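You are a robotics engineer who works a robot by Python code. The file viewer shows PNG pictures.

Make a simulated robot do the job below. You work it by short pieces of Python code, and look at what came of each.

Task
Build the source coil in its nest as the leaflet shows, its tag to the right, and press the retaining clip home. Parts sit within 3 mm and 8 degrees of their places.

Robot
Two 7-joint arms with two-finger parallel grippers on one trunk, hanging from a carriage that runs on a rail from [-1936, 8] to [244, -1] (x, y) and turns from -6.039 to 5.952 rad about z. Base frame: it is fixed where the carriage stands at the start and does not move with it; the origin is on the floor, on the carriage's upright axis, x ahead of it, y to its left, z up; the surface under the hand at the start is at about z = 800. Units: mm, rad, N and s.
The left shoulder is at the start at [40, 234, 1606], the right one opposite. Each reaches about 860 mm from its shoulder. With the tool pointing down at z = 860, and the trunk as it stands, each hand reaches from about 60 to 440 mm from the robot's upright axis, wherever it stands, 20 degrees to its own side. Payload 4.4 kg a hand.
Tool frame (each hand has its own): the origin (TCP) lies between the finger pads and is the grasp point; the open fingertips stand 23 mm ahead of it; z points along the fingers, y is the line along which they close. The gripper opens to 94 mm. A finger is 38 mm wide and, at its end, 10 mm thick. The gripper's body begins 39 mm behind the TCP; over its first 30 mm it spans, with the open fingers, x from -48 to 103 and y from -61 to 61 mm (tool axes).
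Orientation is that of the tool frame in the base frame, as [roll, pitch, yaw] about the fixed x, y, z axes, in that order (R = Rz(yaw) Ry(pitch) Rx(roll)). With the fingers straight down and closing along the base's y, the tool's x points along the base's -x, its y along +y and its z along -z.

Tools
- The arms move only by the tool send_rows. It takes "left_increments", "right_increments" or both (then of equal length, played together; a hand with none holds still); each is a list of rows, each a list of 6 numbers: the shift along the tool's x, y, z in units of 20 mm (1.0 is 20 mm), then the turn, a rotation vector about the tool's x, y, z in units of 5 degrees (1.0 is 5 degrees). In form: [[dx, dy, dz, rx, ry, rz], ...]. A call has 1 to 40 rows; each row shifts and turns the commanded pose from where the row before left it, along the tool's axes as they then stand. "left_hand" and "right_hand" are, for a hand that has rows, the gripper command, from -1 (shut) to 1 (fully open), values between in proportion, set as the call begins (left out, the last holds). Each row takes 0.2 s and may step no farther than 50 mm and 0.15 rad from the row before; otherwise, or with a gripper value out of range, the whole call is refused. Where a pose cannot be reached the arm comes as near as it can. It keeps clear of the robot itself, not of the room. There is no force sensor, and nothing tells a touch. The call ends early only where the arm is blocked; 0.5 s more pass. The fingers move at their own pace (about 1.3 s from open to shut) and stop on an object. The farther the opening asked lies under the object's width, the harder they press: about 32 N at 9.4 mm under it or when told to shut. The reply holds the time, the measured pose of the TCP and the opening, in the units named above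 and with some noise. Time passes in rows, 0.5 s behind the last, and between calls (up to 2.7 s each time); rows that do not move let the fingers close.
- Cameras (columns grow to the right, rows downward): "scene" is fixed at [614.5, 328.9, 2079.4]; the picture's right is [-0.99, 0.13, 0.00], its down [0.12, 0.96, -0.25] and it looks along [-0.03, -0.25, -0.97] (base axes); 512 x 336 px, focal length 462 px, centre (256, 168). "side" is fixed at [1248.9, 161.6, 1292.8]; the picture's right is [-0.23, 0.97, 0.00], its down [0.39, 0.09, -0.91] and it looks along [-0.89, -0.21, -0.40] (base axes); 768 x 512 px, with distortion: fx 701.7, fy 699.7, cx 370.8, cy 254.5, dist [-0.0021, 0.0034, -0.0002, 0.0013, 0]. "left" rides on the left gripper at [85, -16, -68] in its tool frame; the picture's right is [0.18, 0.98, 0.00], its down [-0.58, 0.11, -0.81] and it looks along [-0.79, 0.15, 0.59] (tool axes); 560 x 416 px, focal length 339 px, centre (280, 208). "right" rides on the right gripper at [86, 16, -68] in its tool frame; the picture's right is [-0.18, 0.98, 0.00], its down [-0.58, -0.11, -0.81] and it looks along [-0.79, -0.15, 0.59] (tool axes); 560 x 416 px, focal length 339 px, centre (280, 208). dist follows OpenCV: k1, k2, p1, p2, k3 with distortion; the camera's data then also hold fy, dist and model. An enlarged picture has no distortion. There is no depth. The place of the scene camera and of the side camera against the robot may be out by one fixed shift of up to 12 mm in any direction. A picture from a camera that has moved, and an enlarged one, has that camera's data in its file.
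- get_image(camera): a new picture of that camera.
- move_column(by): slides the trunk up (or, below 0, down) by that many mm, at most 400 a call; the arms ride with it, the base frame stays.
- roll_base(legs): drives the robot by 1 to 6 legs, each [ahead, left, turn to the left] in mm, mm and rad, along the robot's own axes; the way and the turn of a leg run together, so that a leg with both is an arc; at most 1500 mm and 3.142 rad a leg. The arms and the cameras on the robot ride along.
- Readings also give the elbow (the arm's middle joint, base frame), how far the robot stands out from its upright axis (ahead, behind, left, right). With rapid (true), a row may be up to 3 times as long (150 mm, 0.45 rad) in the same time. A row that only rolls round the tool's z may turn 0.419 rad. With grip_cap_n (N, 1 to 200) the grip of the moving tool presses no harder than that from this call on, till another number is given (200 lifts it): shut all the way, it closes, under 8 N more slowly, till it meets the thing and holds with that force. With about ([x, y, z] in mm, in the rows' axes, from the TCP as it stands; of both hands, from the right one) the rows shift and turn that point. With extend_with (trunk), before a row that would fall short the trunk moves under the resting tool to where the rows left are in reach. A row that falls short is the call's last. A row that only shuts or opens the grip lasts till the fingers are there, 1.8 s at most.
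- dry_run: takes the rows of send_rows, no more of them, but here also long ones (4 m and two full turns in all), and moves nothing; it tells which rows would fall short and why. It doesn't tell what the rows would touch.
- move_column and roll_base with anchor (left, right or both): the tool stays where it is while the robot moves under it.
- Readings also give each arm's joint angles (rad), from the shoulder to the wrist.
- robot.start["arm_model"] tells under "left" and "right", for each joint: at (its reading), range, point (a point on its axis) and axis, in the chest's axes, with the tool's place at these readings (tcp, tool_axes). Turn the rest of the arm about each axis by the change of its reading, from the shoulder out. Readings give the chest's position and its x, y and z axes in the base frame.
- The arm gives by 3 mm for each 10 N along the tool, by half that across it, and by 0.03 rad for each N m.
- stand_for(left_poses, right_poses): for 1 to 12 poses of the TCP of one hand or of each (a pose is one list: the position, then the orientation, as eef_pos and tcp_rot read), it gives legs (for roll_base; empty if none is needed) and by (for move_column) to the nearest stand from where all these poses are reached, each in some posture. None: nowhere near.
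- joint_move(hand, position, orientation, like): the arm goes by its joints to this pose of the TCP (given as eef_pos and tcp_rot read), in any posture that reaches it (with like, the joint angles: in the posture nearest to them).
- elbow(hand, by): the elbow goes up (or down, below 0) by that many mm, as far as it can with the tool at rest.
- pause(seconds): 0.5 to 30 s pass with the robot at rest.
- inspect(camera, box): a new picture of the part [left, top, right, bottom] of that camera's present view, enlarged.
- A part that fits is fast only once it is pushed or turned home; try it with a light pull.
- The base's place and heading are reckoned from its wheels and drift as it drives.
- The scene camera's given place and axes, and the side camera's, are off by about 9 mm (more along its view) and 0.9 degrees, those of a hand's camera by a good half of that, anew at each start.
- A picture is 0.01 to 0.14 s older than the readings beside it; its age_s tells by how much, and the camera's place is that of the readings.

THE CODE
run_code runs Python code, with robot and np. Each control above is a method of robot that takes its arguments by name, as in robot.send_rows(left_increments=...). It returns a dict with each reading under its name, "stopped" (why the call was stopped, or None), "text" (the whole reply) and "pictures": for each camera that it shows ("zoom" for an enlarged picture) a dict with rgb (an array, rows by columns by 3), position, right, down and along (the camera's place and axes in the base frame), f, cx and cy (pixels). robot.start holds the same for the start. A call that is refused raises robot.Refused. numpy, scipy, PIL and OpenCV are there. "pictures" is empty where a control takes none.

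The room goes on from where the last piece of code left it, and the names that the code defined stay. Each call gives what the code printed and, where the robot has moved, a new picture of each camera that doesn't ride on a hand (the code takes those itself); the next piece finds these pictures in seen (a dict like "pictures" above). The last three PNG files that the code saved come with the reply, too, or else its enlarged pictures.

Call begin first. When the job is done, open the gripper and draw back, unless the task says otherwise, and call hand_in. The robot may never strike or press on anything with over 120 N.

Request:
begin()

```text
The code runs in /workdir/runs/start0.
time: 0.0
left_eef_pos: [453.4, 162.3, 1065.3]
left_tcp_rot: [3.141, 0.0, -3.142]
left_grip_width: 94.2
left_joint angles: [0.162, -0.038, -0.159, 1.456, -0.012, -1.621, 0.162]
left_elbow: [129.9, 213.5, 1243.5]
right_eef_pos: [431.7, -287.3, 1047.8]
right_tcp_rot: [3.141, -0.001, -3.141]
right_grip_width: 93.9
right_joint angles: [0.251, 0.571, -0.653, 1.489, 0.613, -1.382, 0.494]
right_elbow: [146.7, -421.6, 1297.8]
trunk travel left (down, up): [-743.0, 27.0]
robot x, y, heading: [4.9, -0.6, 0.003]
stands out: [501.0, 94.0, 294.0, 504.0]
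chest position: [0.4, -0.3, 1606.2]
chest axes: [[1.0, 0.0, 0.0], [0.0, 1.0, 0.0], [0.0, 0.0, 1.0]]
at 0 s; pictures: scene, side
```

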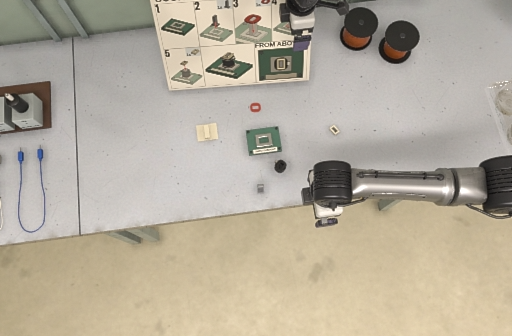

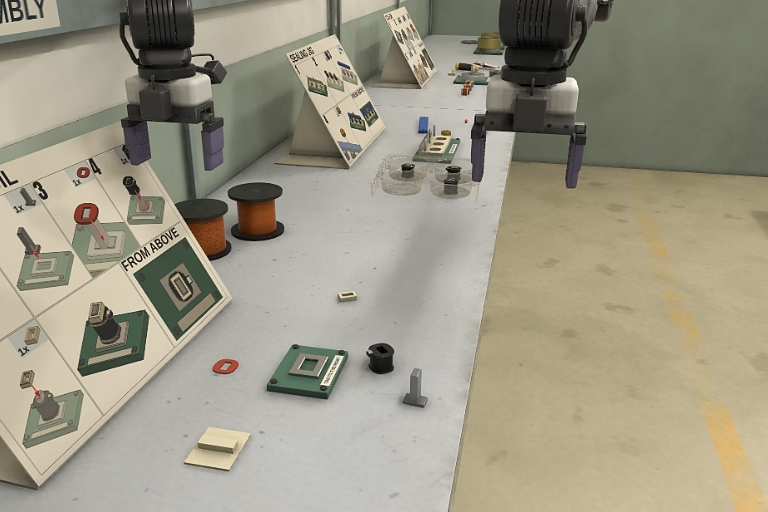

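```python
from PIL import Image
import json
print(robot.start.keys())
for k,v in robot.start.items():
    if k not in('pictures','text'): print(k, v)
for c,p in robot.start['pictures'].items():
    print(c,{k:v for k,v in p.items() if k!='rgb'})
r=robot.inspect(camera='scene',box=[145,0,320,100])
print(r['text'])
Image.fromarray(r['pictures']['zoom']['rgb']).save('a.png')
r=robot.inspect(camera='side',box=[0,130,240,500])
Image.fromarray(r['pictures']['zoom']['rgb']).save('b.png')
r=robot.inspect(camera='scene',box=[185,90,355,205])
Image.fromarray(r['pictures']['zoom']['rgb']).save('c.png')
```

```text
dict_keys(['stopped', 'text', 'time', 'left_eef_pos', 'left_tcp_rot', 'left_grip_width', 'left_joint angles', 'left_elbow', 'right_eef_pos', 'right_tcp_rot', 'right_grip_width', 'right_joint angles', 'right_elbow', 'trunk travel left (down, up)', 'robot x, y, heading', 'stands out', 'chest position', 'chest axes', 'pictures', 'arm_model'])
stopped None
time 0.0
left_eef_pos [453.4, 162.3, 1065.3]
left_tcp_rot [3.141, 0.0, -3.142]
left_grip_width 94.2
left_joint angles [0.162, -0.038, -0.159, 1.456, -0.012, -1.621, 0.162]
left_elbow [129.9, 213.5, 1243.5]
right_eef_pos [431.7, -287.3, 1047.8]
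right_tcp_rot [3.141, -0.001, -3.141]
right_grip_width 93.9
right_joint angles [0.251, 0.571, -0.653, 1.489, 0.613, -1.382, 0.494]
right_elbow [146.7, -421.6, 1297.8]
trunk travel left (down, up) [-743.0, 27.0]
robot x, y, heading [4.9, -0.6, 0.003]
stands out [501.0, 94.0, 294.0, 504.0]
chest position [0.4, -0.3, 1606.2]
chest axes [[1.0, 0.0, 0.0], [0.0, 1.0, 0.0], [0.0, 0.0, 1.0]]
arm_model {'left': {'at': [0.16284, -0.03822, -0.15952, 1.45491, -0.01152, -1.62159, 0.16319], 'range': [[-1.15192, 2.96706], [-0.40143, 2.56563], [-2.56563, 2.56563], [0.03491, 2.51327], [-2.86234, 2.86234], [-2.00713, 2.00713], [-3.00197, 3.00197]], 'point': [[40.0, 161.4, 0.0], [40.0, 234.4, 0.0], [58.2, 230.0, -110.8], [131.1, 215.0, -364.1], [235.2, 197.5, -390.0], [453.4, 161.7, -378.7], [453.4, 161.7, -433.7]], 'axis': [[0.0, -1.0, 0.0], [0.9868, 0.0, 0.1621], [-0.1619, 0.0383, 0.9861], [-0.1629, -0.9866, 0.0116], [-0.9855, 0.1621, -0.0508], [-0.1623, -0.9867, 0.0001], [-0.0001, 0.0001, 1.0]], 'slides': [False, False, False, False, False, False, False], 'tcp': [453.4, 161.7, -540.7], 'tool_axes': [[-1.0, -0.0001, -0.0001], [-0.0001, 1.0, -0.0001], [0.0001, -0.0001, -1.0]]}, 'right': {'at': [0.25045, 0.5702, -0.6531, 1.48789, 0.61331, -1.38178, 0.4934], 'range': [[-1.15192, 2.96706], [-0.40143, 2.56563], [-2.56563, 2.56563], [0.03491, 2.51327], [-2.86234, 2.86234], [-2.00713, 2.00713], [-3.00197, 3.00197]], 'point': [[40.0, -161.4, 0.0], [40.0, -234.3, 0.0], [63.4, -295.0, -91.6], [144.7, -420.5, -309.2], [239.2, -390.2, -353.9], [430.6, -287.3, -395.5], [430.6, -287.3, -450.5]], 'axis': [[0.0, -1.0, 0.0], [-0.9688, 0.0, -0.2479], [0.2087, -0.5398, -0.8155], [0.4824, -0.6685, 0.566], [0.8651, 0.4651, -0.188], [0.4737, -0.8807, 0.0008], [0.0004, -0.0007, -1.0]], 'slides': [False, False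, False, False, False, False, False], 'tcp': [430.7, -287.4, -557.5], 'tool_axes': [[-1.0, -0.0001, -0.0004], [-0.0001, 1.0, -0.0007], [0.0004, -0.0007, -1.0]]}}
scene {'position': array([ 614.5,  328.9, 2079.4]), 'right': array([-0.9917,  0.1283,  0.    ]), 'down': array([ 0.1242,  0.9598, -0.2516]), 'along': array([-0.0323, -0.2495, -0.9678]), 'f': 461.6, 'cx': 256.0, 'cy': 168.0, 'age_s': 0.124}
right {'position': array([ 345.9, -271.6, 1116.5]), 'right': array([1.852e-01, 9.827e-01, 1.000e-04]), 'down': array([ 0.5803, -0.1095,  0.807 ]), 'along': array([ 0.793 , -0.1494, -0.5905]), 'f': 339.1, 'cx': 280.0, 'cy': 208.0, 'age_s': 0.102}
left {'position': array([ 366.4,  145.2, 1133. ]), 'right': array([-0.1849,  0.9828,  0.    ]), 'down': array([0.5815, 0.1094, 0.8061]), 'along': array([ 0.7923,  0.1491, -0.5918]), 'f': 339.1, 'cx': 280.0, 'cy': 208.0, 'age_s': 0.13}
side {'position': array([1248.9,  161.6, 1292.8]), 'right': array([-0.2312,  0.9729,  0.    ]), 'down': array([ 0.393 ,  0.0934, -0.9148]), 'along': array([-0.89  , -0.2115, -0.404 ]), 'f': 701.7, 'cx': 370.8, 'cy': 254.5, 'fy': 699.7, 'dist': array([-0.0021,  0.0034, -0.0002,  0.0013,  0.    ]), 'model': 'radial', 'age_s': 0.116}
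2.93 times; it has an f, cx and cy of its own
at 0 s; pictures: a.png, b.png, c.png
```

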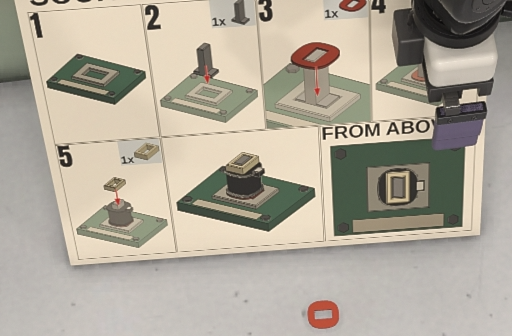

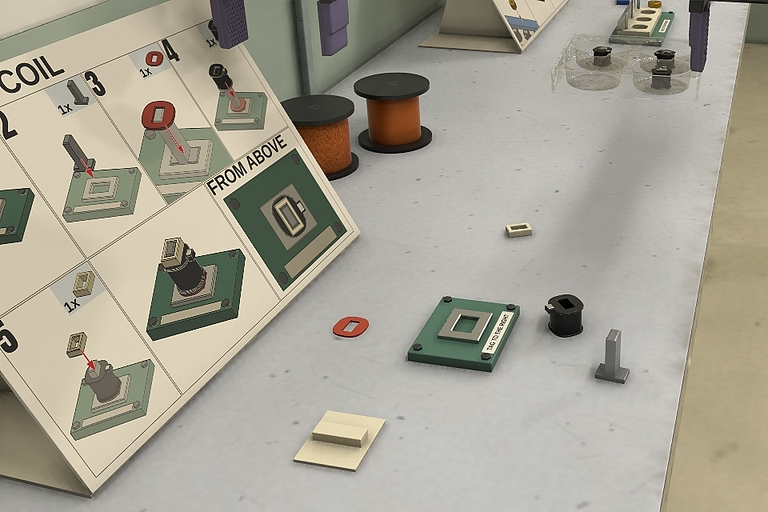

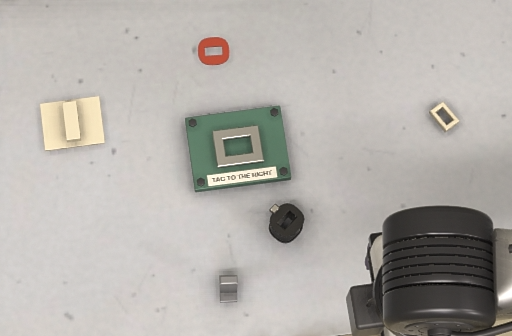

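```python
def Z(cam,box,name=None):
    r=robot.inspect(camera=cam,box=box)
    p=r['pictures']['zoom']
    if name: Image.fromarray(p['rgb']).save(name)
    return p
def mont(ps,name,cols=2):
    ims=[p['rgb'] if isinstance(p,dict) else p for p in ps]
    h=max(i.shape[0] for i in ims); w=max(i.shape[1] for i in ims)
    rows=(len(ims)+cols-1)//cols
    M=np.zeros((rows*h,cols*w,3),np.uint8)
    for k,i in enumerate(ims):
        M[(k//cols)*h:(k//cols)*h+i.shape[0],(k%cols)*w:(k%cols)*w+i.shape[1]]=i
    Image.fromarray(M).save(name)
mont([Z('scene',[150,0,235,56]),Z('scene',[225,0,310,56]),Z('scene',[160,40,245,96]),Z('scene',[230,35,315,91])],'a.png')
mont([Z('side',[0,200,128,300]),Z('side',[55,160,183,260]),Z('side',[50,285,178,385]),Z('side',[110,225,238,345])],'b.png')
mont([Z('side',[250,330,378,415]),Z('side',[335,325,463,410]),Z('side',[160,390,288,475]),Z('side',[280,260,408,345])],'c.png')
```

```text
at 0 s; pictures: a.png, b.png, c.png
```

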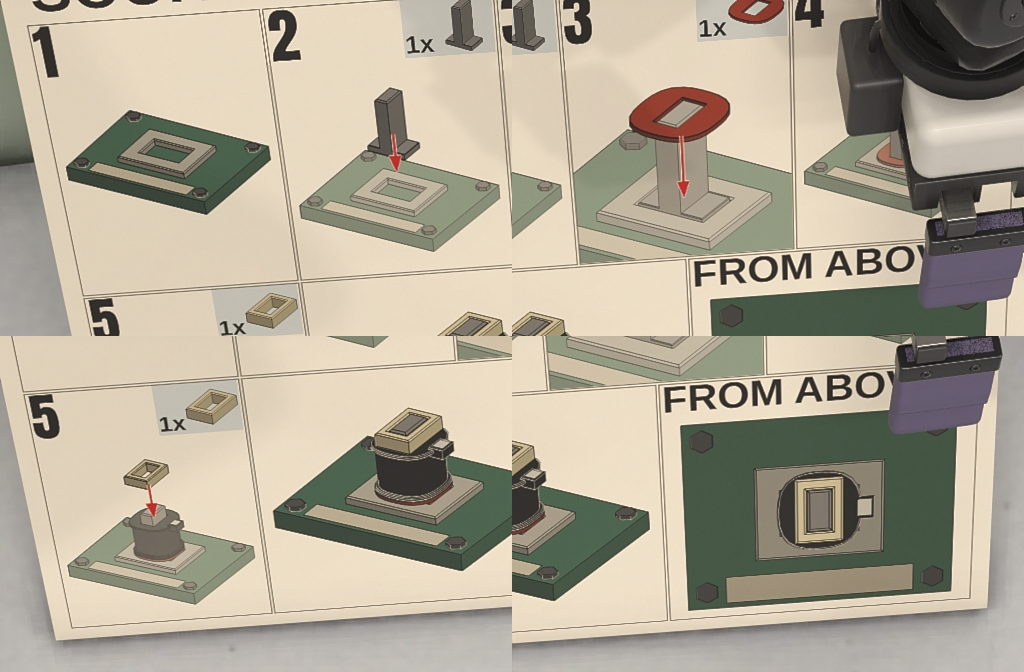

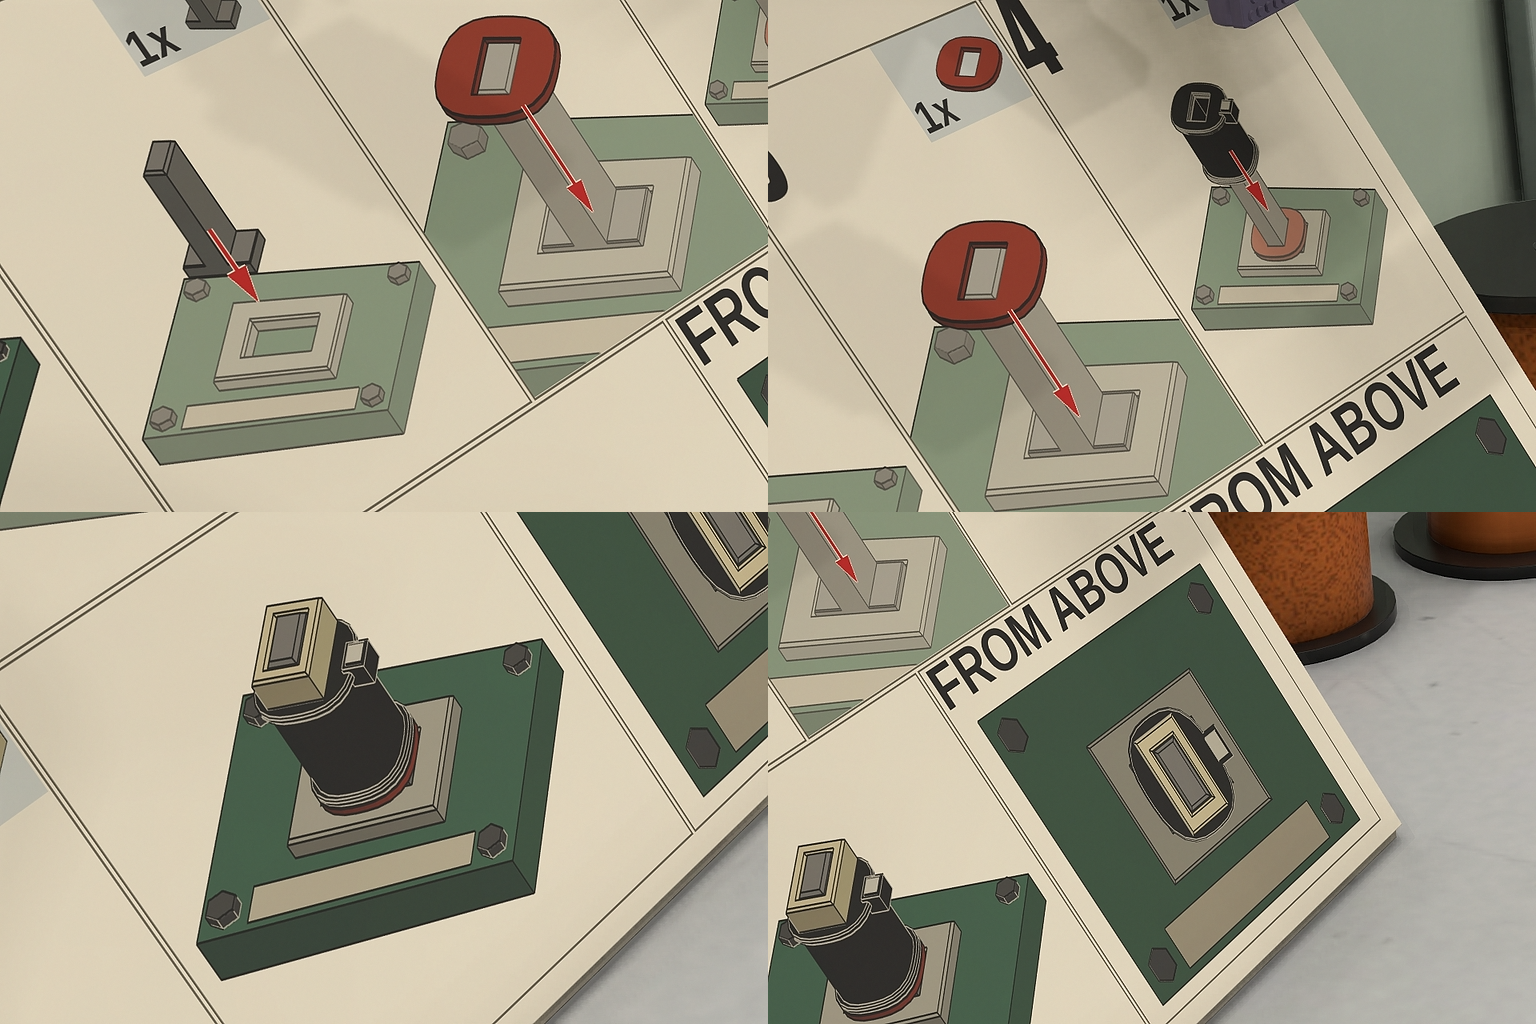

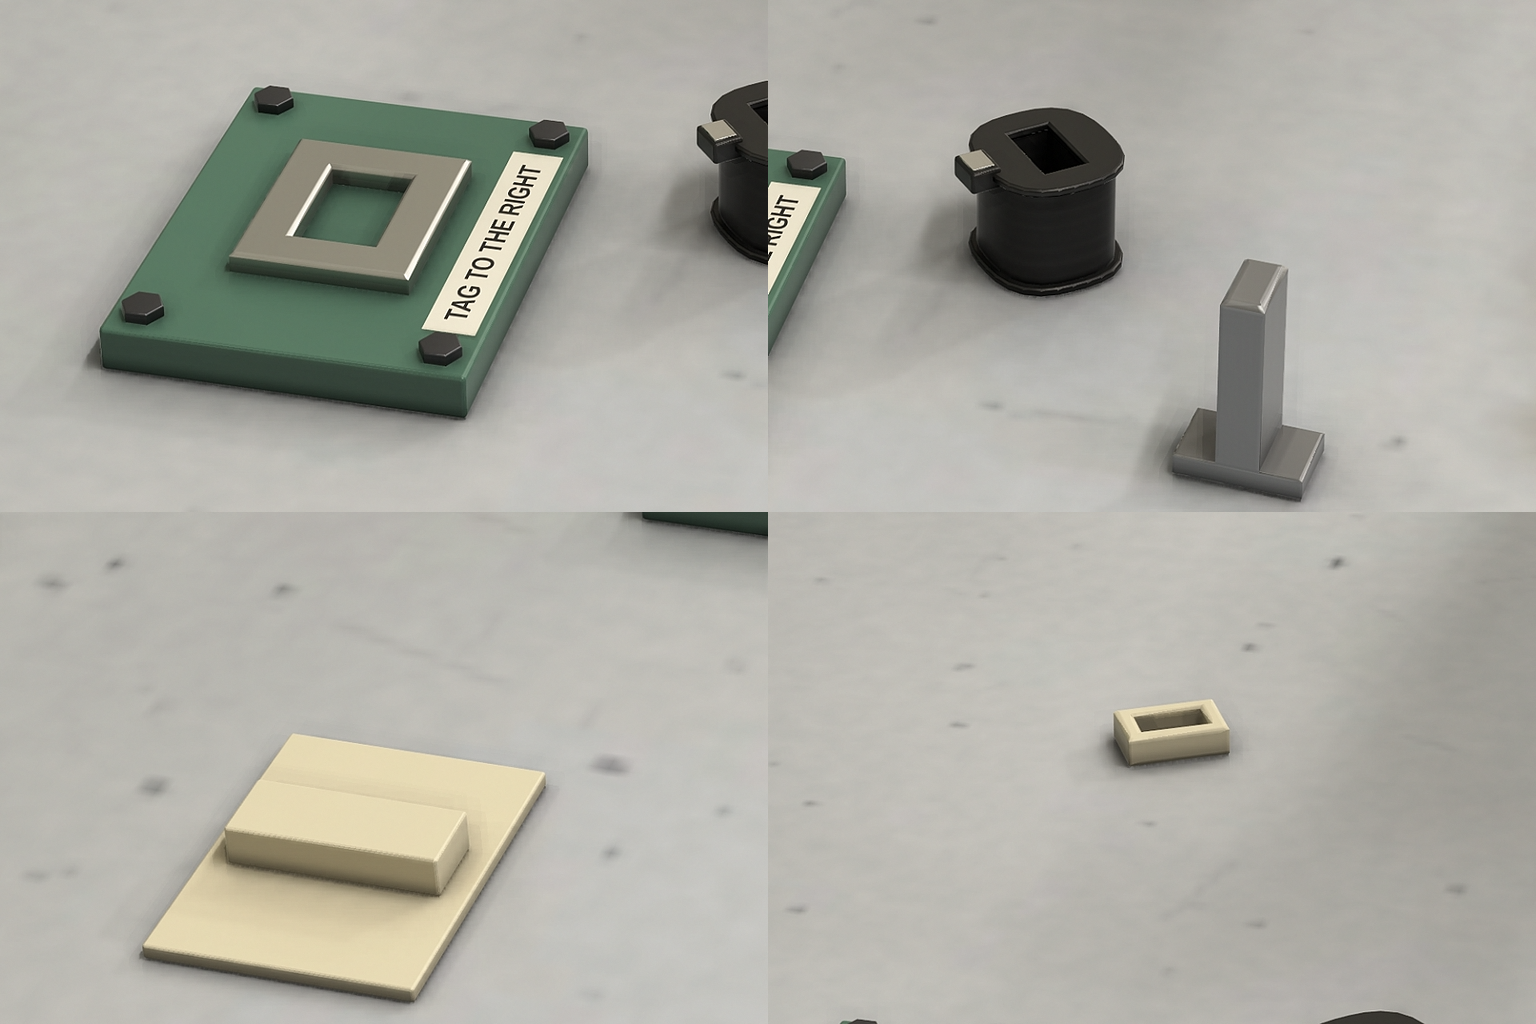

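```python
from scipy.spatial.transform import Rotation as Rot
def ray(p,u,v):
    d=np.array(p['along'])+np.array(p['right'])*(u-p['cx'])/p['f']+np.array(p['down'])*(v-p['cy'])/p.get('fy',p['f'])
    return np.array(p['position'],float),d/np.linalg.norm(d)
def onz(p,u,v,z):
    o,d=ray(p,u,v); return o+d*(z-o[2])/d[2]
def proj(p,X):
    X=np.array(X,float)-p['position']
    a=X@p['along']
    return np.stack([p['cx']+p['f']*(X@p['right'])/a,p['cy']+p.get('fy',p['f'])*(X@p['down'])/a],-1)
def tri(obs):
    A=np.zeros((3,3));b=np.zeros(3)
    rs=[ray(*o) for o in obs]
    for o,d in rs:
        M=np.eye(3)-np.outer(d,d);A+=M;b+=M@o
    X=np.linalg.solve(A,b)
    return X,[np.linalg.norm(np.cross(X-o,d)) for o,d in rs]
np.set_printoptions(precision=2,suppress=True,linewidth=150)
sc=robot.start['pictures']['scene'];sd=robot.start['pictures']['side']
for n,a,b in [('washer',(255.5,107.2),(225.3,366.5)),('nest',(263.8,140),(308.5,363.5)),('coil',(281,165),(381,347.5)),('core',(260.5,188),(416.5,372.5)),('clip',(334.5,129.5),(347,294)),('plate',(207,131),(217.5,437))]:
    print(n,tri([(sc,*a),(sd,*b)]))
mont([robot.start['pictures']['left'],robot.start['pictures']['right']],'a.png')
```

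```text
washer (array([ 550.13, -191.15,  798.27]), [np.float64(4.358204470365913), np.float64(4.358204470366036)])
nest (array([539.75, -82.38, 812.34]), [np.float64(4.64517289962801), np.float64(4.64517289962798)])
coil (array([501.96,   1.55, 825.19]), [np.float64(4.2604086911616035), np.float64(4.260408691161536)])
core (array([568.17,  60.38, 838.49]), [np.float64(6.344465845676143), np.float64(6.344465845676175)])
clip (array([330.34, -89.72, 805.16]), [np.float64(4.275304862509293), np.float64(4.275304862509306)])
plate (array([ 699.85, -130.86,  813.19]), [np.float64(5.172452194123152), np.float64(5.17245219412314)])
at 0 s; pictures: a.png
```

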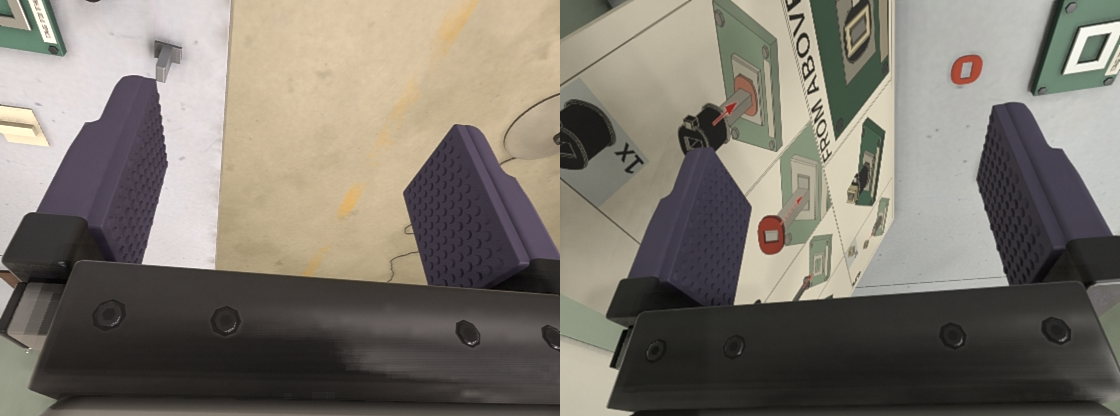

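```python
for n,a,b in [('leaf BR',(310,80),(232,301)),('leaf BL',(167.5,90),(38,488)),('washer pic',(253,18.5),(86,214)),('spool1',(361,21),(203,208)),('spool2',(402,35),(255,191))]:
    print(n,tri([(sc,*a),(sd,*b)]))
print('back edge',onz(sc,100,35,800),onz(sc,30,42,800),'front edge',onz(sc,250,212,800))
def Rdown(th):
    return Rot.from_euler('z',th,degrees=True).as_matrix()@np.diag([-1.,1,-1])
def rpy(R): return Rot.from_matrix(R).as_euler('xyz')
def P(x,y,z,th): return [x,y,z]+[float(a) for a in rpy(Rdown(th))]
poses=[P(568,60,850,0),P(540,-82,860,90),P(540,-82,860,0),P(550,-191,823,0),P(550,-191,823,90),P(502,1,835,30),P(330,-90,823,30),P(540,-82,960,0)]
for h in('left','right'):
    try:
        r=robot.stand_for(**{h+'_poses':poses}); print(h,r['text'])
    except Exception as e: print(e)
Z('side',[0,0,330,220],'a.png');
```

```text
leaf BR (array([ 375.13, -258.64,  795.36]), [np.float64(4.47322662087823), np.float64(4.473226620878079)])
leaf BL (array([ 804.02, -274.53,  806.52]), [np.float64(3.1311261161643578), np.float64(3.131126116164183)])
washer pic (array([ 534.29, -368.08,  985.28]), [np.float64(3.8650922728105352), np.float64(3.865092272810471)])
spool1 (array([ 212.45, -381.25,  879.76]), [np.float64(0.6023871692825281), np.float64(0.6023871692823904)])
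spool2 (array([ 102.12, -326.74,  877.08]), [np.float64(3.367599962635015), np.float64(3.3675999626350936)])
back edge [ 996.14 -484.78  800.  ] [1211.19 -488.31  800.  ] front edge [604.73 122.91 800.  ]
left legs: [[229.3, -1.0, 0.0]]
by: -400.0
right legs: [[150.0, -0.7, 0.0]]
by: -300.0
at 0 s; pictures: scene, side, a.png
```

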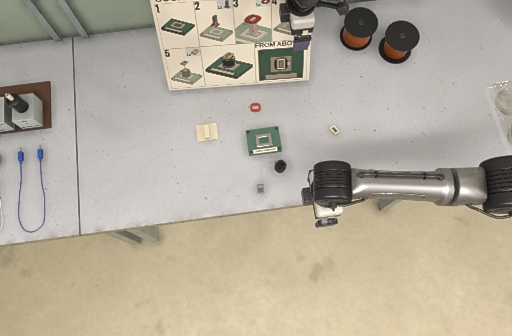

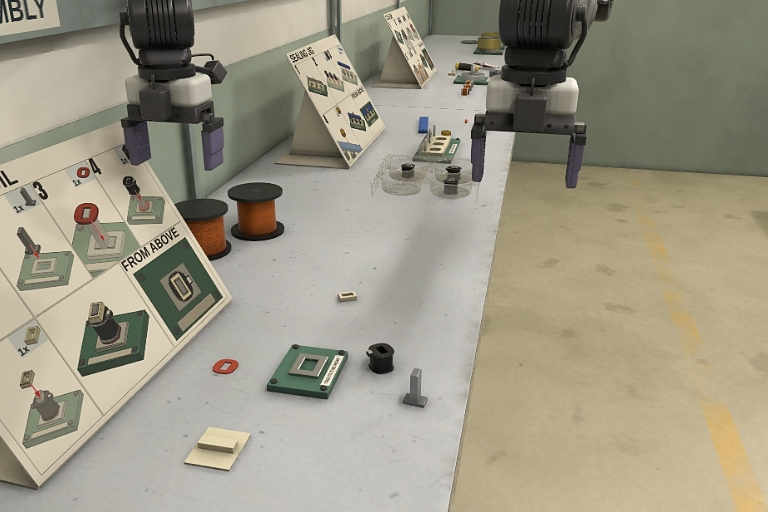

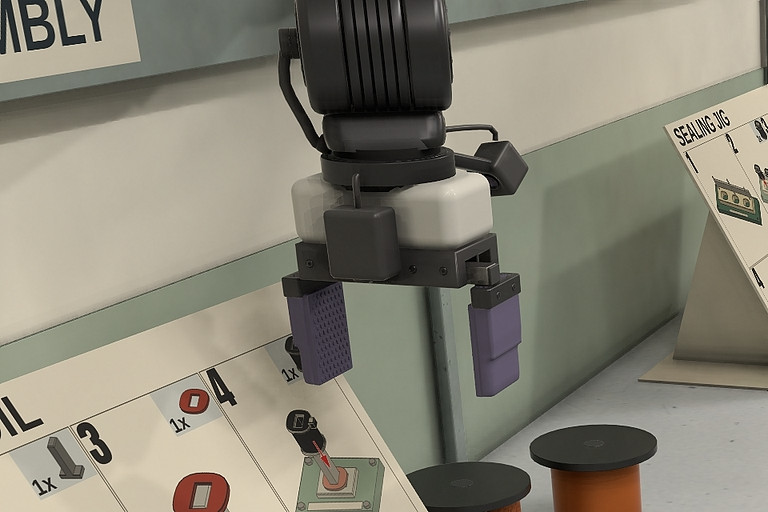

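```python
S={}
def upd(r):
    for k,v in r.items():
        if k not in('pictures','text'): S[k]=v
    return r
upd(robot.start)
def pose(h,r=None):
    r=r or S
    return np.array(r[h+'_eef_pos'],float),Rot.from_euler('xyz',r[h+'_tcp_rot']).as_matrix()
def mkrows(p0,R0,p1,R1,step=25,astep=6,nmin=1):
    rv=Rot.from_matrix(R0.T@R1).as_rotvec()
    n=int(max(nmin,np.ceil(np.linalg.norm(p1-p0)/step),np.ceil(np.degrees(np.linalg.norm(rv))/astep)))
    rows=[]
    for i in range(n):
        Ri=R0@Rot.from_rotvec(rv*i/n).as_matrix()
        rows.append([float(x) for x in np.r_[Ri.T@(p1-p0)/n/20,np.degrees(rv)/n/5]])
    return rows
def show(h):
    p,R=pose(h)
    th=np.degrees(np.arctan2(-R[1,0],-R[0,0]))
    print(f"t={S['time']:.1f} {h} p={p} th={th:.2f} zaxis={np.round(R[:,2]*1000)} w={S[h+'_grip_width']} elbow={S[h+'_elbow']} q={S[h+'_joint angles']}")
def send(h,rows,grip=None,**kw):
    a={h+'_increments':rows}
    if grip is not None: a[h+'_hand']=grip
    r=upd(robot.send_rows(**a,**kw))
    if r['stopped']: print('STOPPED',r['stopped'])
    return r
r=robot.get_image(camera='right'); print(r.keys()); print(r['text'])
p0,R0=pose('right')
rows=mkrows(p0,R0,np.array([340,-150,1150.]),Rdown(0))
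print(robot.dry_run(right_increments=rows)['text'])
r=send('right',rows); print(r['text']); print(r['pictures'].keys())
```

```text
dict_keys(['stopped', 'text', 'taken', 'pictures'])
taken
every row is in reach
time: 2.1
left_eef_pos: [453.4, 162.0, 1065.2]
left_tcp_rot: [3.141, 0.0, -3.142]
left_grip_width: 94.2
left_joint angles: [0.162, -0.038, -0.159, 1.454, -0.012, -1.621, 0.162]
left_elbow: [129.9, 213.5, 1243.5]
right_eef_pos: [338.6, -150.7, 1150.2]
right_tcp_rot: [-3.141, 0.001, -3.141]
right_grip_width: 93.9
right_joint angles: [0.155, 0.476, -0.744, 2.021, 0.463, -1.782, 0.86]
right_elbow: [117.0, -385.3, 1272.2]
right joints allow a turn about the tool's z of: [2.618, -4.887]
trunk travel left (down, up): [-743.0, 27.0]
robot x, y, heading: [4.9, -0.6, 0.003]
stands out: [501.0, 94.0, 294.0, 467.0]
chest position: [0.4, -0.4, 1606.2]
chest axes: [[1.0, 0.0, 0.0], [0.0, 1.0, -0.0002], [0.0, 0.0002, 1.0]]
dict_keys([])
at 2 s; pictures: scene, side
```

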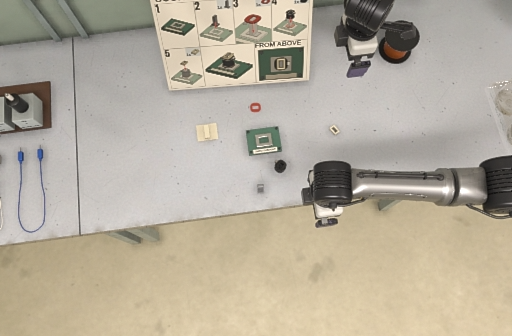

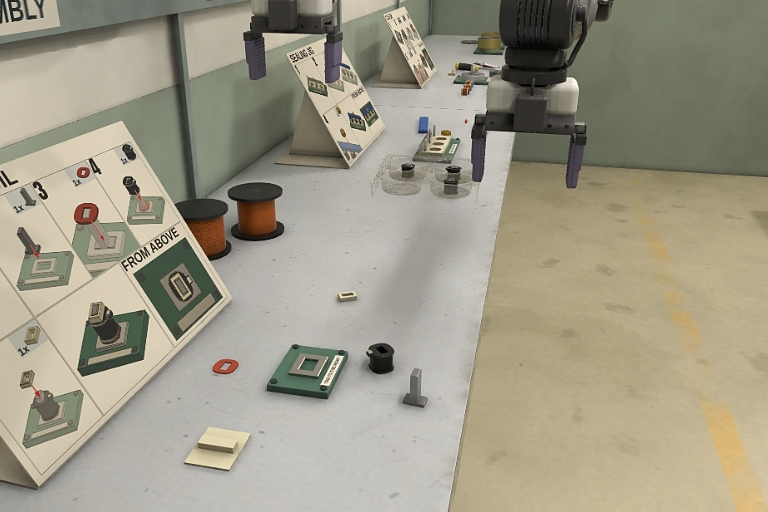

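```python
print('leaf TR',onz(sd,122,121,1070), tri([(sc,289,14),(sd,131,186)]))
r=upd(robot.elbow(hand='right',by=-60)); print(r['stopped']); show('right')
p0,R0=pose('left')
r=send('left',mkrows(p0,R0,np.array([380,280,1130.]),Rdown(0))); show('left')
```

```text
leaf TR [ 391.52 -396.01 1070.  ] (array([ 437.25, -364.05,  991.48]), [np.float64(2.718593486102405), np.float64(2.7185934861019647)])
None
t=3.3 right p=[ 338.9 -151.1 1149.9] th=0.03 zaxis=[   -1.     1. -1000.] w=93.9 elbow=[52.4, -290.0, 1233.7] q=[-0.042, 0.185, -0.405, 2.021, 0.161, -1.906, 0.471]
t=5.2 left p=[ 379.4  279.8 1128.6] th=-0.02 zaxis=[   -0.    -2. -1000.] w=94.2 elbow=[56.4, 288.0, 1236.1] q=[-0.038, 0.145, 0.009, 1.885, 0.152, -1.843, 0.038]
at 5 s; pictures: scene, side
```

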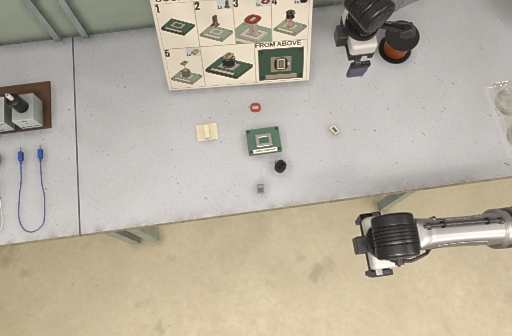

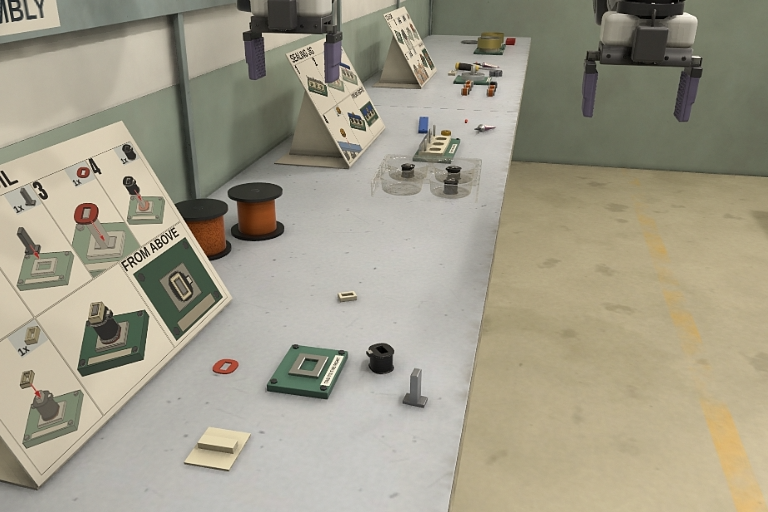

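```python
r=upd(robot.roll_base(legs=[[190,0,0]])); print(r['stopped']); show('right')
p0,R0=pose('right')
r=send('right',mkrows(p0,R0,p0+np.array([0,60,0.]),Rdown(0))); show('right')
r=upd(robot.move_column(by=-200)); print(r['text'])
pr=robot.get_image(camera='right')['pictures']['right']
Image.fromarray(pr['rgb']).save('a.png')
print({k:v for k,v in pr.items() if k!='rgb'})
```

```text
None
t=7.0 right p=[ 526.8 -149.8 1149.3] th=0.32 zaxis=[   -1.    -3. -1000.] w=93.9 elbow=[243.3, -293.4, 1233.7] q=[-0.042, 0.183, -0.408, 2.019, 0.161, -1.904, 0.473]
t=8.1 right p=[ 525.5  -89.7 1149.1] th=0.32 zaxis=[   -1.    -3. -1000.] w=93.9 elbow=[253.6, -249.0, 1230.6] q=[-0.01, 0.082, -0.511, 1.969, 0.07, -1.92, 0.538]
time: 11.1
left_eef_pos: [567.6, 281.5, 929.2]
left_tcp_rot: [3.141, 0.0, -3.135]
left_grip_width: 94.2
left_joint angles: [-0.038, 0.143, 0.009, 1.881, 0.148, -1.841, 0.037]
left_elbow: [241.0, 285.4, 1034.2]
right_eef_pos: [525.6, -89.4, 950.7]
right_tcp_rot: [3.141, 0.002, 3.139]
right_grip_width: 93.9
right_joint angles: [-0.012, 0.082, -0.51, 1.969, 0.068, -1.916, 0.545]
right_elbow: [252.4, -250.7, 1029.6]
trunk travel left (down, up): [-542.0, 228.0]
robot x, y, heading: [187.6, -4.0, 0.005]
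stands out: [427.0, 94.0, 343.0, 320.0]
chest position: [188.7, -1.5, 1406.0]
chest axes: [[1.0, 0.0053, 0.0], [-0.0053, 1.0, 0.0], [0.0, 0.0, 1.0]]
{'position': array([ 440.4,  -73.4, 1019.3]), 'right': array([0.19, 0.98, 0.  ]), 'down': array([ 0.58, -0.11,  0.81]), 'along': array([ 0.79, -0.15, -0.59]), 'f': 339.1, 'cx': 280.0, 'cy': 208.0, 'age_s': 0.114}
at 11 s; pictures: scene, side, a.png
```

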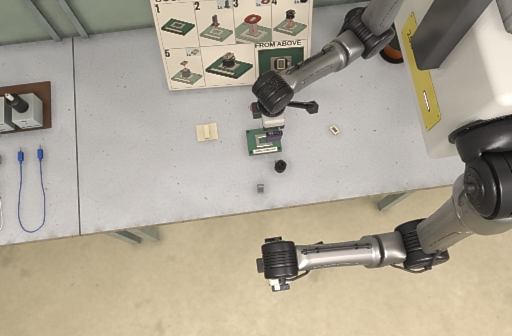

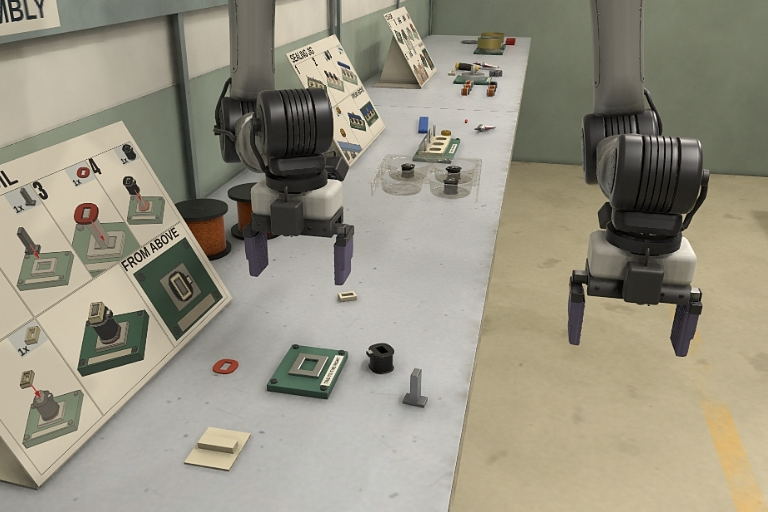

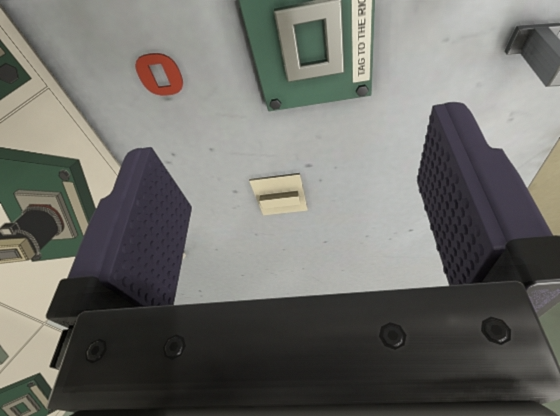

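```python
np.set_printoptions(precision=4)
for i in range(3):
    p=robot.get_image(camera='right')['pictures']['right']; print(p['position'],p['along'],p['right'])
for i in range(2):
    p=Z('right',[260,0,360,90]); print({k:v for k,v in p.items() if k!='rgb'},p['rgb'].shape)
Image.fromarray(p['rgb']).save('a.png')
for i in range(5):
    upd(robot.pause(seconds=0.5)); p=robot.get_image(camera='right')['pictures']['right']
    t,R=pose('right')
    print(S['right_eef_pos'],S['right_tcp_rot'],p['position'],R.T@(p['position']-t),R.T@p['along'],R.T@p['right'])
np.set_printoptions(precision=2)
```

```text
[ 440.4  -73.4 1019.3] [ 0.7942 -0.1485 -0.5892] [0.1853 0.9826 0.0021]
[ 440.4  -73.4 1019.3] [ 0.7942 -0.1485 -0.5892] [0.1853 0.9826 0.0021]
[ 440.4  -73.4 1019.3] [ 0.7942 -0.1485 -0.5892] [0.1853 0.9826 0.0021]
{'position': array([ 440.4,  -73.4, 1019.3]), 'right': array([0.1853, 0.9826, 0.0021]), 'down': array([ 0.5788, -0.1109,  0.808 ]), 'along': array([ 0.7942, -0.1485, -0.5892]), 'f': 1567.3, 'cx': 141.3, 'cy': 961.4, 'age_s': 0.114} (416, 560, 3)
{'position': array([ 440.4,  -73.4, 1019.3]), 'right': array([0.1853, 0.9826, 0.0021]), 'down': array([ 0.5788, -0.1109,  0.808 ]), 'along': array([ 0.7942, -0.1485, -0.5892]), 'f': 1567.3, 'cx': 141.3, 'cy': 961.4, 'age_s': 0.114} (416, 560, 3)
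[525.8, -89.3, 950.2] [3.141, 0.0, 3.139] [ 440.6  -73.4 1018.9] [ 85.2409  15.7198 -68.6907] [-0.7945 -0.1469  0.5893] [-0.1827  0.9832 -0.0012]
[525.9, -89.3, 950.2] [3.141, 0.0, 3.139] [ 440.7  -73.3 1018.8] [ 85.2412  15.8197 -68.5906] [-0.7945 -0.1469  0.5893] [-0.1827  0.9832 -0.0013]
[525.8, -89.3, 950.2] [3.141, 0.0, 3.139] [ 440.6  -73.3 1018.8] [ 85.2412  15.8197 -68.5906] [-0.7945 -0.1469  0.5893] [-0.1827  0.9832 -0.0013]
[526.9, -90.8, 949.9] [3.141, 0.0, 3.139] [ 440.5  -73.1 1017.8] [ 86.4456  17.5162 -67.8896] [-0.7929 -0.1514  0.5902] [-0.1867  0.9825  0.0014]
[526.9, -90.8, 949.9] [3.141, 0.0, 3.139] [ 440.5  -73.1 1017.8] [ 86.4456  17.5162 -67.8896] [-0.7929 -0.1514  0.5902] [-0.1867  0.9825  0.0014]
at 14 s; pictures: scene, side, a.png
```

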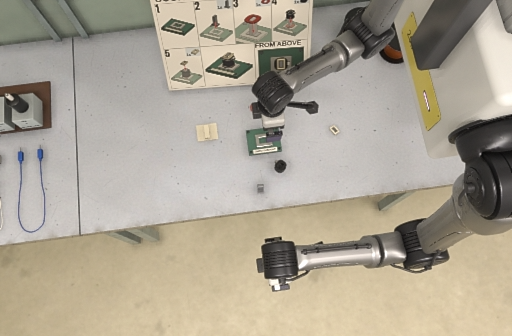

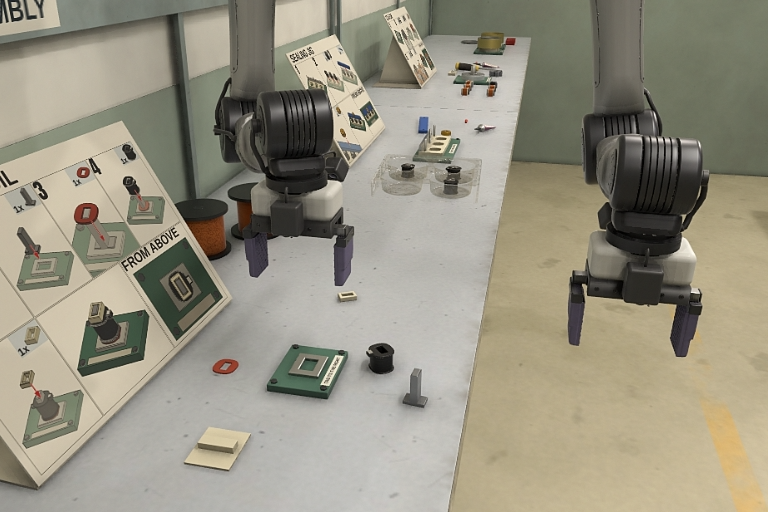

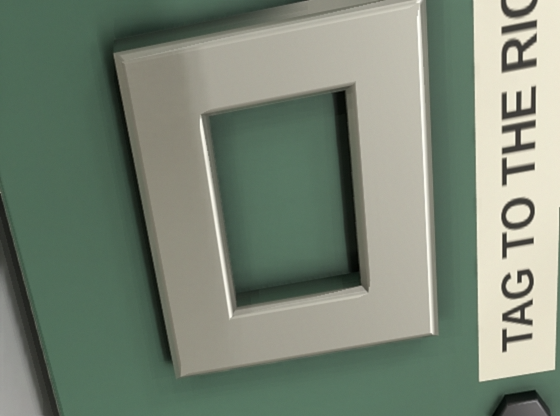

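```python
import time
np.set_printoptions(precision=4)
t0=time.time()
L=[]
for i in range(16):
    upd(robot.pause(seconds=0.5)); p=robot.get_image(camera='right')['pictures']['right']
    L.append(np.r_[S['right_eef_pos'],p['position'],p['along']])
    print(S['time'],S['right_eef_pos'],S['right_tcp_rot'],p['position'],p['along'],S['right_joint angles'],S['chest position'])
print(time.time()-t0)
L=np.array(L);print(L.mean(0),L.std(0))
np.set_printoptions(precision=2)
```

```text
14.2 [526.9, -90.8, 949.9] [3.141, 0.0, 3.139] [ 440.5  -73.1 1017.8] [ 0.7925 -0.1531 -0.5903] [-0.012, 0.082, -0.51, 1.965, 0.068, -1.915, 0.545] [188.7, -1.5, 1405.9]
14.7 [526.9, -90.8, 949.9] [3.141, 0.0, 3.139] [ 440.5  -73.1 1017.8] [ 0.7925 -0.1531 -0.5903] [-0.012, 0.082, -0.51, 1.965, 0.068, -1.915, 0.545] [188.7, -1.5, 1405.9]
15.2 [526.9, -90.8, 949.8] [3.141, 0.0, 3.139] [ 440.5  -73.1 1017.8] [ 0.7925 -0.1531 -0.5903] [-0.012, 0.082, -0.51, 1.965, 0.068, -1.915, 0.545] [188.7, -1.5, 1405.9]
15.7 [526.9, -90.8, 949.8] [3.141, 0.0, 3.139] [ 440.5  -73.  1017.8] [ 0.7925 -0.1531 -0.5903] [-0.012, 0.082, -0.51, 1.965, 0.068, -1.915, 0.545] [188.7, -1.5, 1405.9]
16.2 [526.9, -90.8, 949.8] [3.141, 0.0, 3.139] [ 440.5  -73.  1017.8] [ 0.7925 -0.1531 -0.5903] [-0.012, 0.082, -0.51, 1.965, 0.068, -1.915, 0.545] [188.7, -1.5, 1405.9]
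16.7 [526.9, -90.8, 949.8] [3.141, 0.0, 3.139] [ 440.5  -73.1 1017.7] [ 0.7925 -0.1531 -0.5903] [-0.012, 0.082, -0.51, 1.965, 0.068, -1.915, 0.545] [188.7, -1.5, 1405.9]
17.2 [526.9, -90.8, 949.8] [3.141, 0.0, 3.139] [ 440.5  -73.  1017.7] [ 0.7925 -0.1531 -0.5903] [-0.012, 0.082, -0.51, 1.965, 0.068, -1.915, 0.545] [188.7, -1.5, 1405.9]
17.8 [526.9, -90.8, 949.8] [3.141, 0.0, 3.139] [ 440.5  -73.1 1017.7] [ 0.7925 -0.1531 -0.5903] [-0.012, 0.082, -0.51, 1.965, 0.068, -1.915, 0.545] [188.7, -1.5, 1405.9]
18.3 [526.9, -90.8, 949.8] [3.141, 0.0, 3.139] [ 440.5  -73.1 1017.7] [ 0.7925 -0.1531 -0.5903] [-0.012, 0.082, -0.51, 1.965, 0.068, -1.915, 0.545] [188.7, -1.5, 1405.9]
18.8 [526.9, -90.8, 949.8] [3.141, 0.0, 3.139] [ 440.5  -73.1 1017.7] [ 0.7925 -0.1531 -0.5903] [-0.012, 0.082, -0.51, 1.965, 0.068, -1.915, 0.545] [188.7, -1.5, 1405.9]
19.3 [526.9, -90.8, 949.8] [3.141, 0.0, 3.139] [ 440.5  -73.1 1017.7] [ 0.7925 -0.1531 -0.5903] [-0.012, 0.082, -0.51, 1.965, 0.068, -1.915, 0.545] [188.7, -1.5, 1405.9]
19.8 [526.9, -90.8, 949.8] [3.141, 0.0, 3.139] [ 440.5  -73.1 1017.7] [ 0.7925 -0.1531 -0.5903] [-0.012, 0.082, -0.51, 1.965, 0.068, -1.915, 0.545] [188.7, -1.5, 1405.9]
20.3 [526.9, -90.8, 949.8] [3.141, 0.0, 3.139] [ 440.5  -73.  1017.7] [ 0.7925 -0.1531 -0.5903] [-0.012, 0.082, -0.51, 1.965, 0.068, -1.915, 0.545] [188.7, -1.5, 1405.9]
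20.8 [526.9, -90.8, 949.8] [3.141, 0.0, 3.139] [ 440.5  -73.1 1017.7] [ 0.7925 -0.1531 -0.5903] [-0.012, 0.082, -0.51, 1.965, 0.068, -1.915, 0.545] [188.7, -1.5, 1405.9]
21.3 [526.9, -90.8, 949.8] [3.141, 0.0, 3.139] [ 440.5  -73.1 1017.7] [ 0.7925 -0.1531 -0.5903] [-0.012, 0.082, -0.51, 1.965, 0.068, -1.915, 0.545] [188.7, -1.5, 1405.9]
21.8 [526.9, -90.8, 949.8] [3.141, 0.0, 3.139] [ 440.5  -73.1 1017.7] [ 0.7925 -0.1531 -0.5903] [-0.012, 0.082, -0.51, 1.965, 0.068, -1.915, 0.545] [188.7, -1.5, 1405.9]
16.6191349029541
[ 526.9     -90.8     949.8125  440.5     -73.075  1017.7313    0.7925   -0.1531   -0.5903] [0.     0.     0.0331 0.     0.0433 0.0464 0.     0.     0.    ]
at 22 s; pictures: scene, side
```

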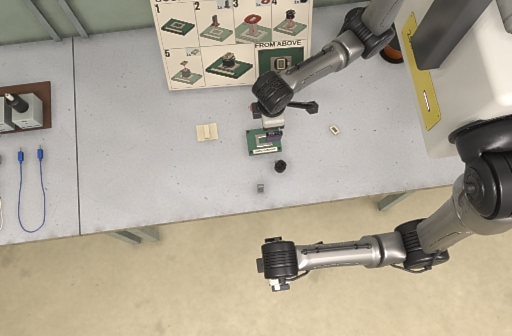

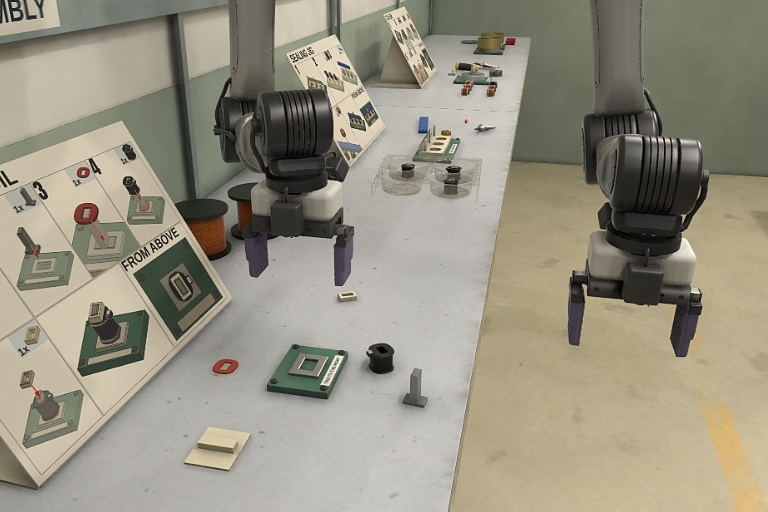

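```python
CMD={'right':pose('right'),'left':pose('left')}
LOG=[]
def go(h,p,R=None,grip=None,step=25,astep=6,nmin=1,hold=1,verbose=True,**kw):
    p0,R0=CMD[h]
    if R is None: R=R0
    elif np.isscalar(R): R=Rdown(R)
    p=np.array(p,float)
    rows=mkrows(p0,R0,p,R,step,astep,nmin)+[[0.]*6]*hold
    for i in range(0,len(rows),40):
        r=send(h,rows[i:i+40],grip,**kw)
        if r['stopped']:
            print(r['text']); CMD[h]=pose(h); raise RuntimeError('stopped')
    CMD[h]=(p,R)
    pm,Rm=pose(h)
    e=pm-p; er=Rot.from_matrix(Rm@R.T).as_rotvec()*1000
    LOG.append((h,p,R,pm,Rm))
    if verbose: print(f"t={S['time']:.1f} {h} cmd={p} err={e} rerr={er} w={S[h+'_grip_width']} elbow={S[h+'_elbow']} q6,7={S[h+'_joint angles'][5:]}")
    return r
SIZE={'right':(560,416),'left':(560,416),'side':(768,512),'scene':(512,336)}
def full(cam): return robot.get_image(camera=cam)['pictures'][cam]
def zoomat(cam,X,rad,name=None,p=None):
    p=p or full(cam)
    u,v=proj(p,X); d=(np.array(X)-p['position'])@p['along']
    W,H=SIZE[cam]
    hh=min(max(rad*p['f']/d,H/12),H/2); hw=hh*W/H
    u=np.clip(u,hw,W-hw);v=np.clip(v,hh,H-hh)
    return Z(cam,[int(round(u-hw)),int(round(v-hh)),int(round(u+hw)),int(round(v+hh))],name)
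NEST=np.array([540,-84,815.])
views=[]
def view(th,back,z,side=0):
    d=np.array([np.cos(np.radians(th)),np.sin(np.radians(th)),0]); s=np.array([-d[1],d[0],0])
    p=NEST-back*d+side*s; p[2]=z
    go('right',p,th,hold=3)
    f=full('right')
    zz=zoomat('right',NEST,50,p=f)
    views.append(dict(cmd=CMD['right'],meas=pose('right'),full=f,zoom=zz))
view(0,45,905)
view(-45,45,905)
view(-90,45,905)
view(-90,15,895)
mont([v['zoom'] for v in views],'a.png')
mont([v['full'] for v in views],'b.png')
```

```text
t=23.1 right cmd=[495. -84. 905.] err=[-1.8  0.1 -0.5] rerr=[-1.59 -0.    5.59] w=93.9 elbow=[219.1, -257.3, 1030.9] q6,7=[-1.777, 0.56]
t=25.4 right cmd=[508.18 -52.18 905.  ] err=[-0.68  1.78 -0.3 ] rerr=[ 4.66 -1.83  1.8 ] w=93.9 elbow=[200.0, -160.8, 1041.2] q6,7=[-1.744, 1.105]
t=28.0 right cmd=[540. -39. 905.] err=[-0.1  1.4  0.6] rerr=[ 3.   -2.59  1.2 ] w=93.9 elbow=[235.9, -159.0, 1036.0] q6,7=[-1.754, 1.925]
t=29.1 right cmd=[540. -69. 895.] err=[-1.   1.5 -0.7] rerr=[ 3.   -0.59  1.2 ] w=93.9 elbow=[230.9, -173.7, 1036.7] q6,7=[-1.731, 1.887]
at 29 s; pictures: scene, side, a.png, b.png
```

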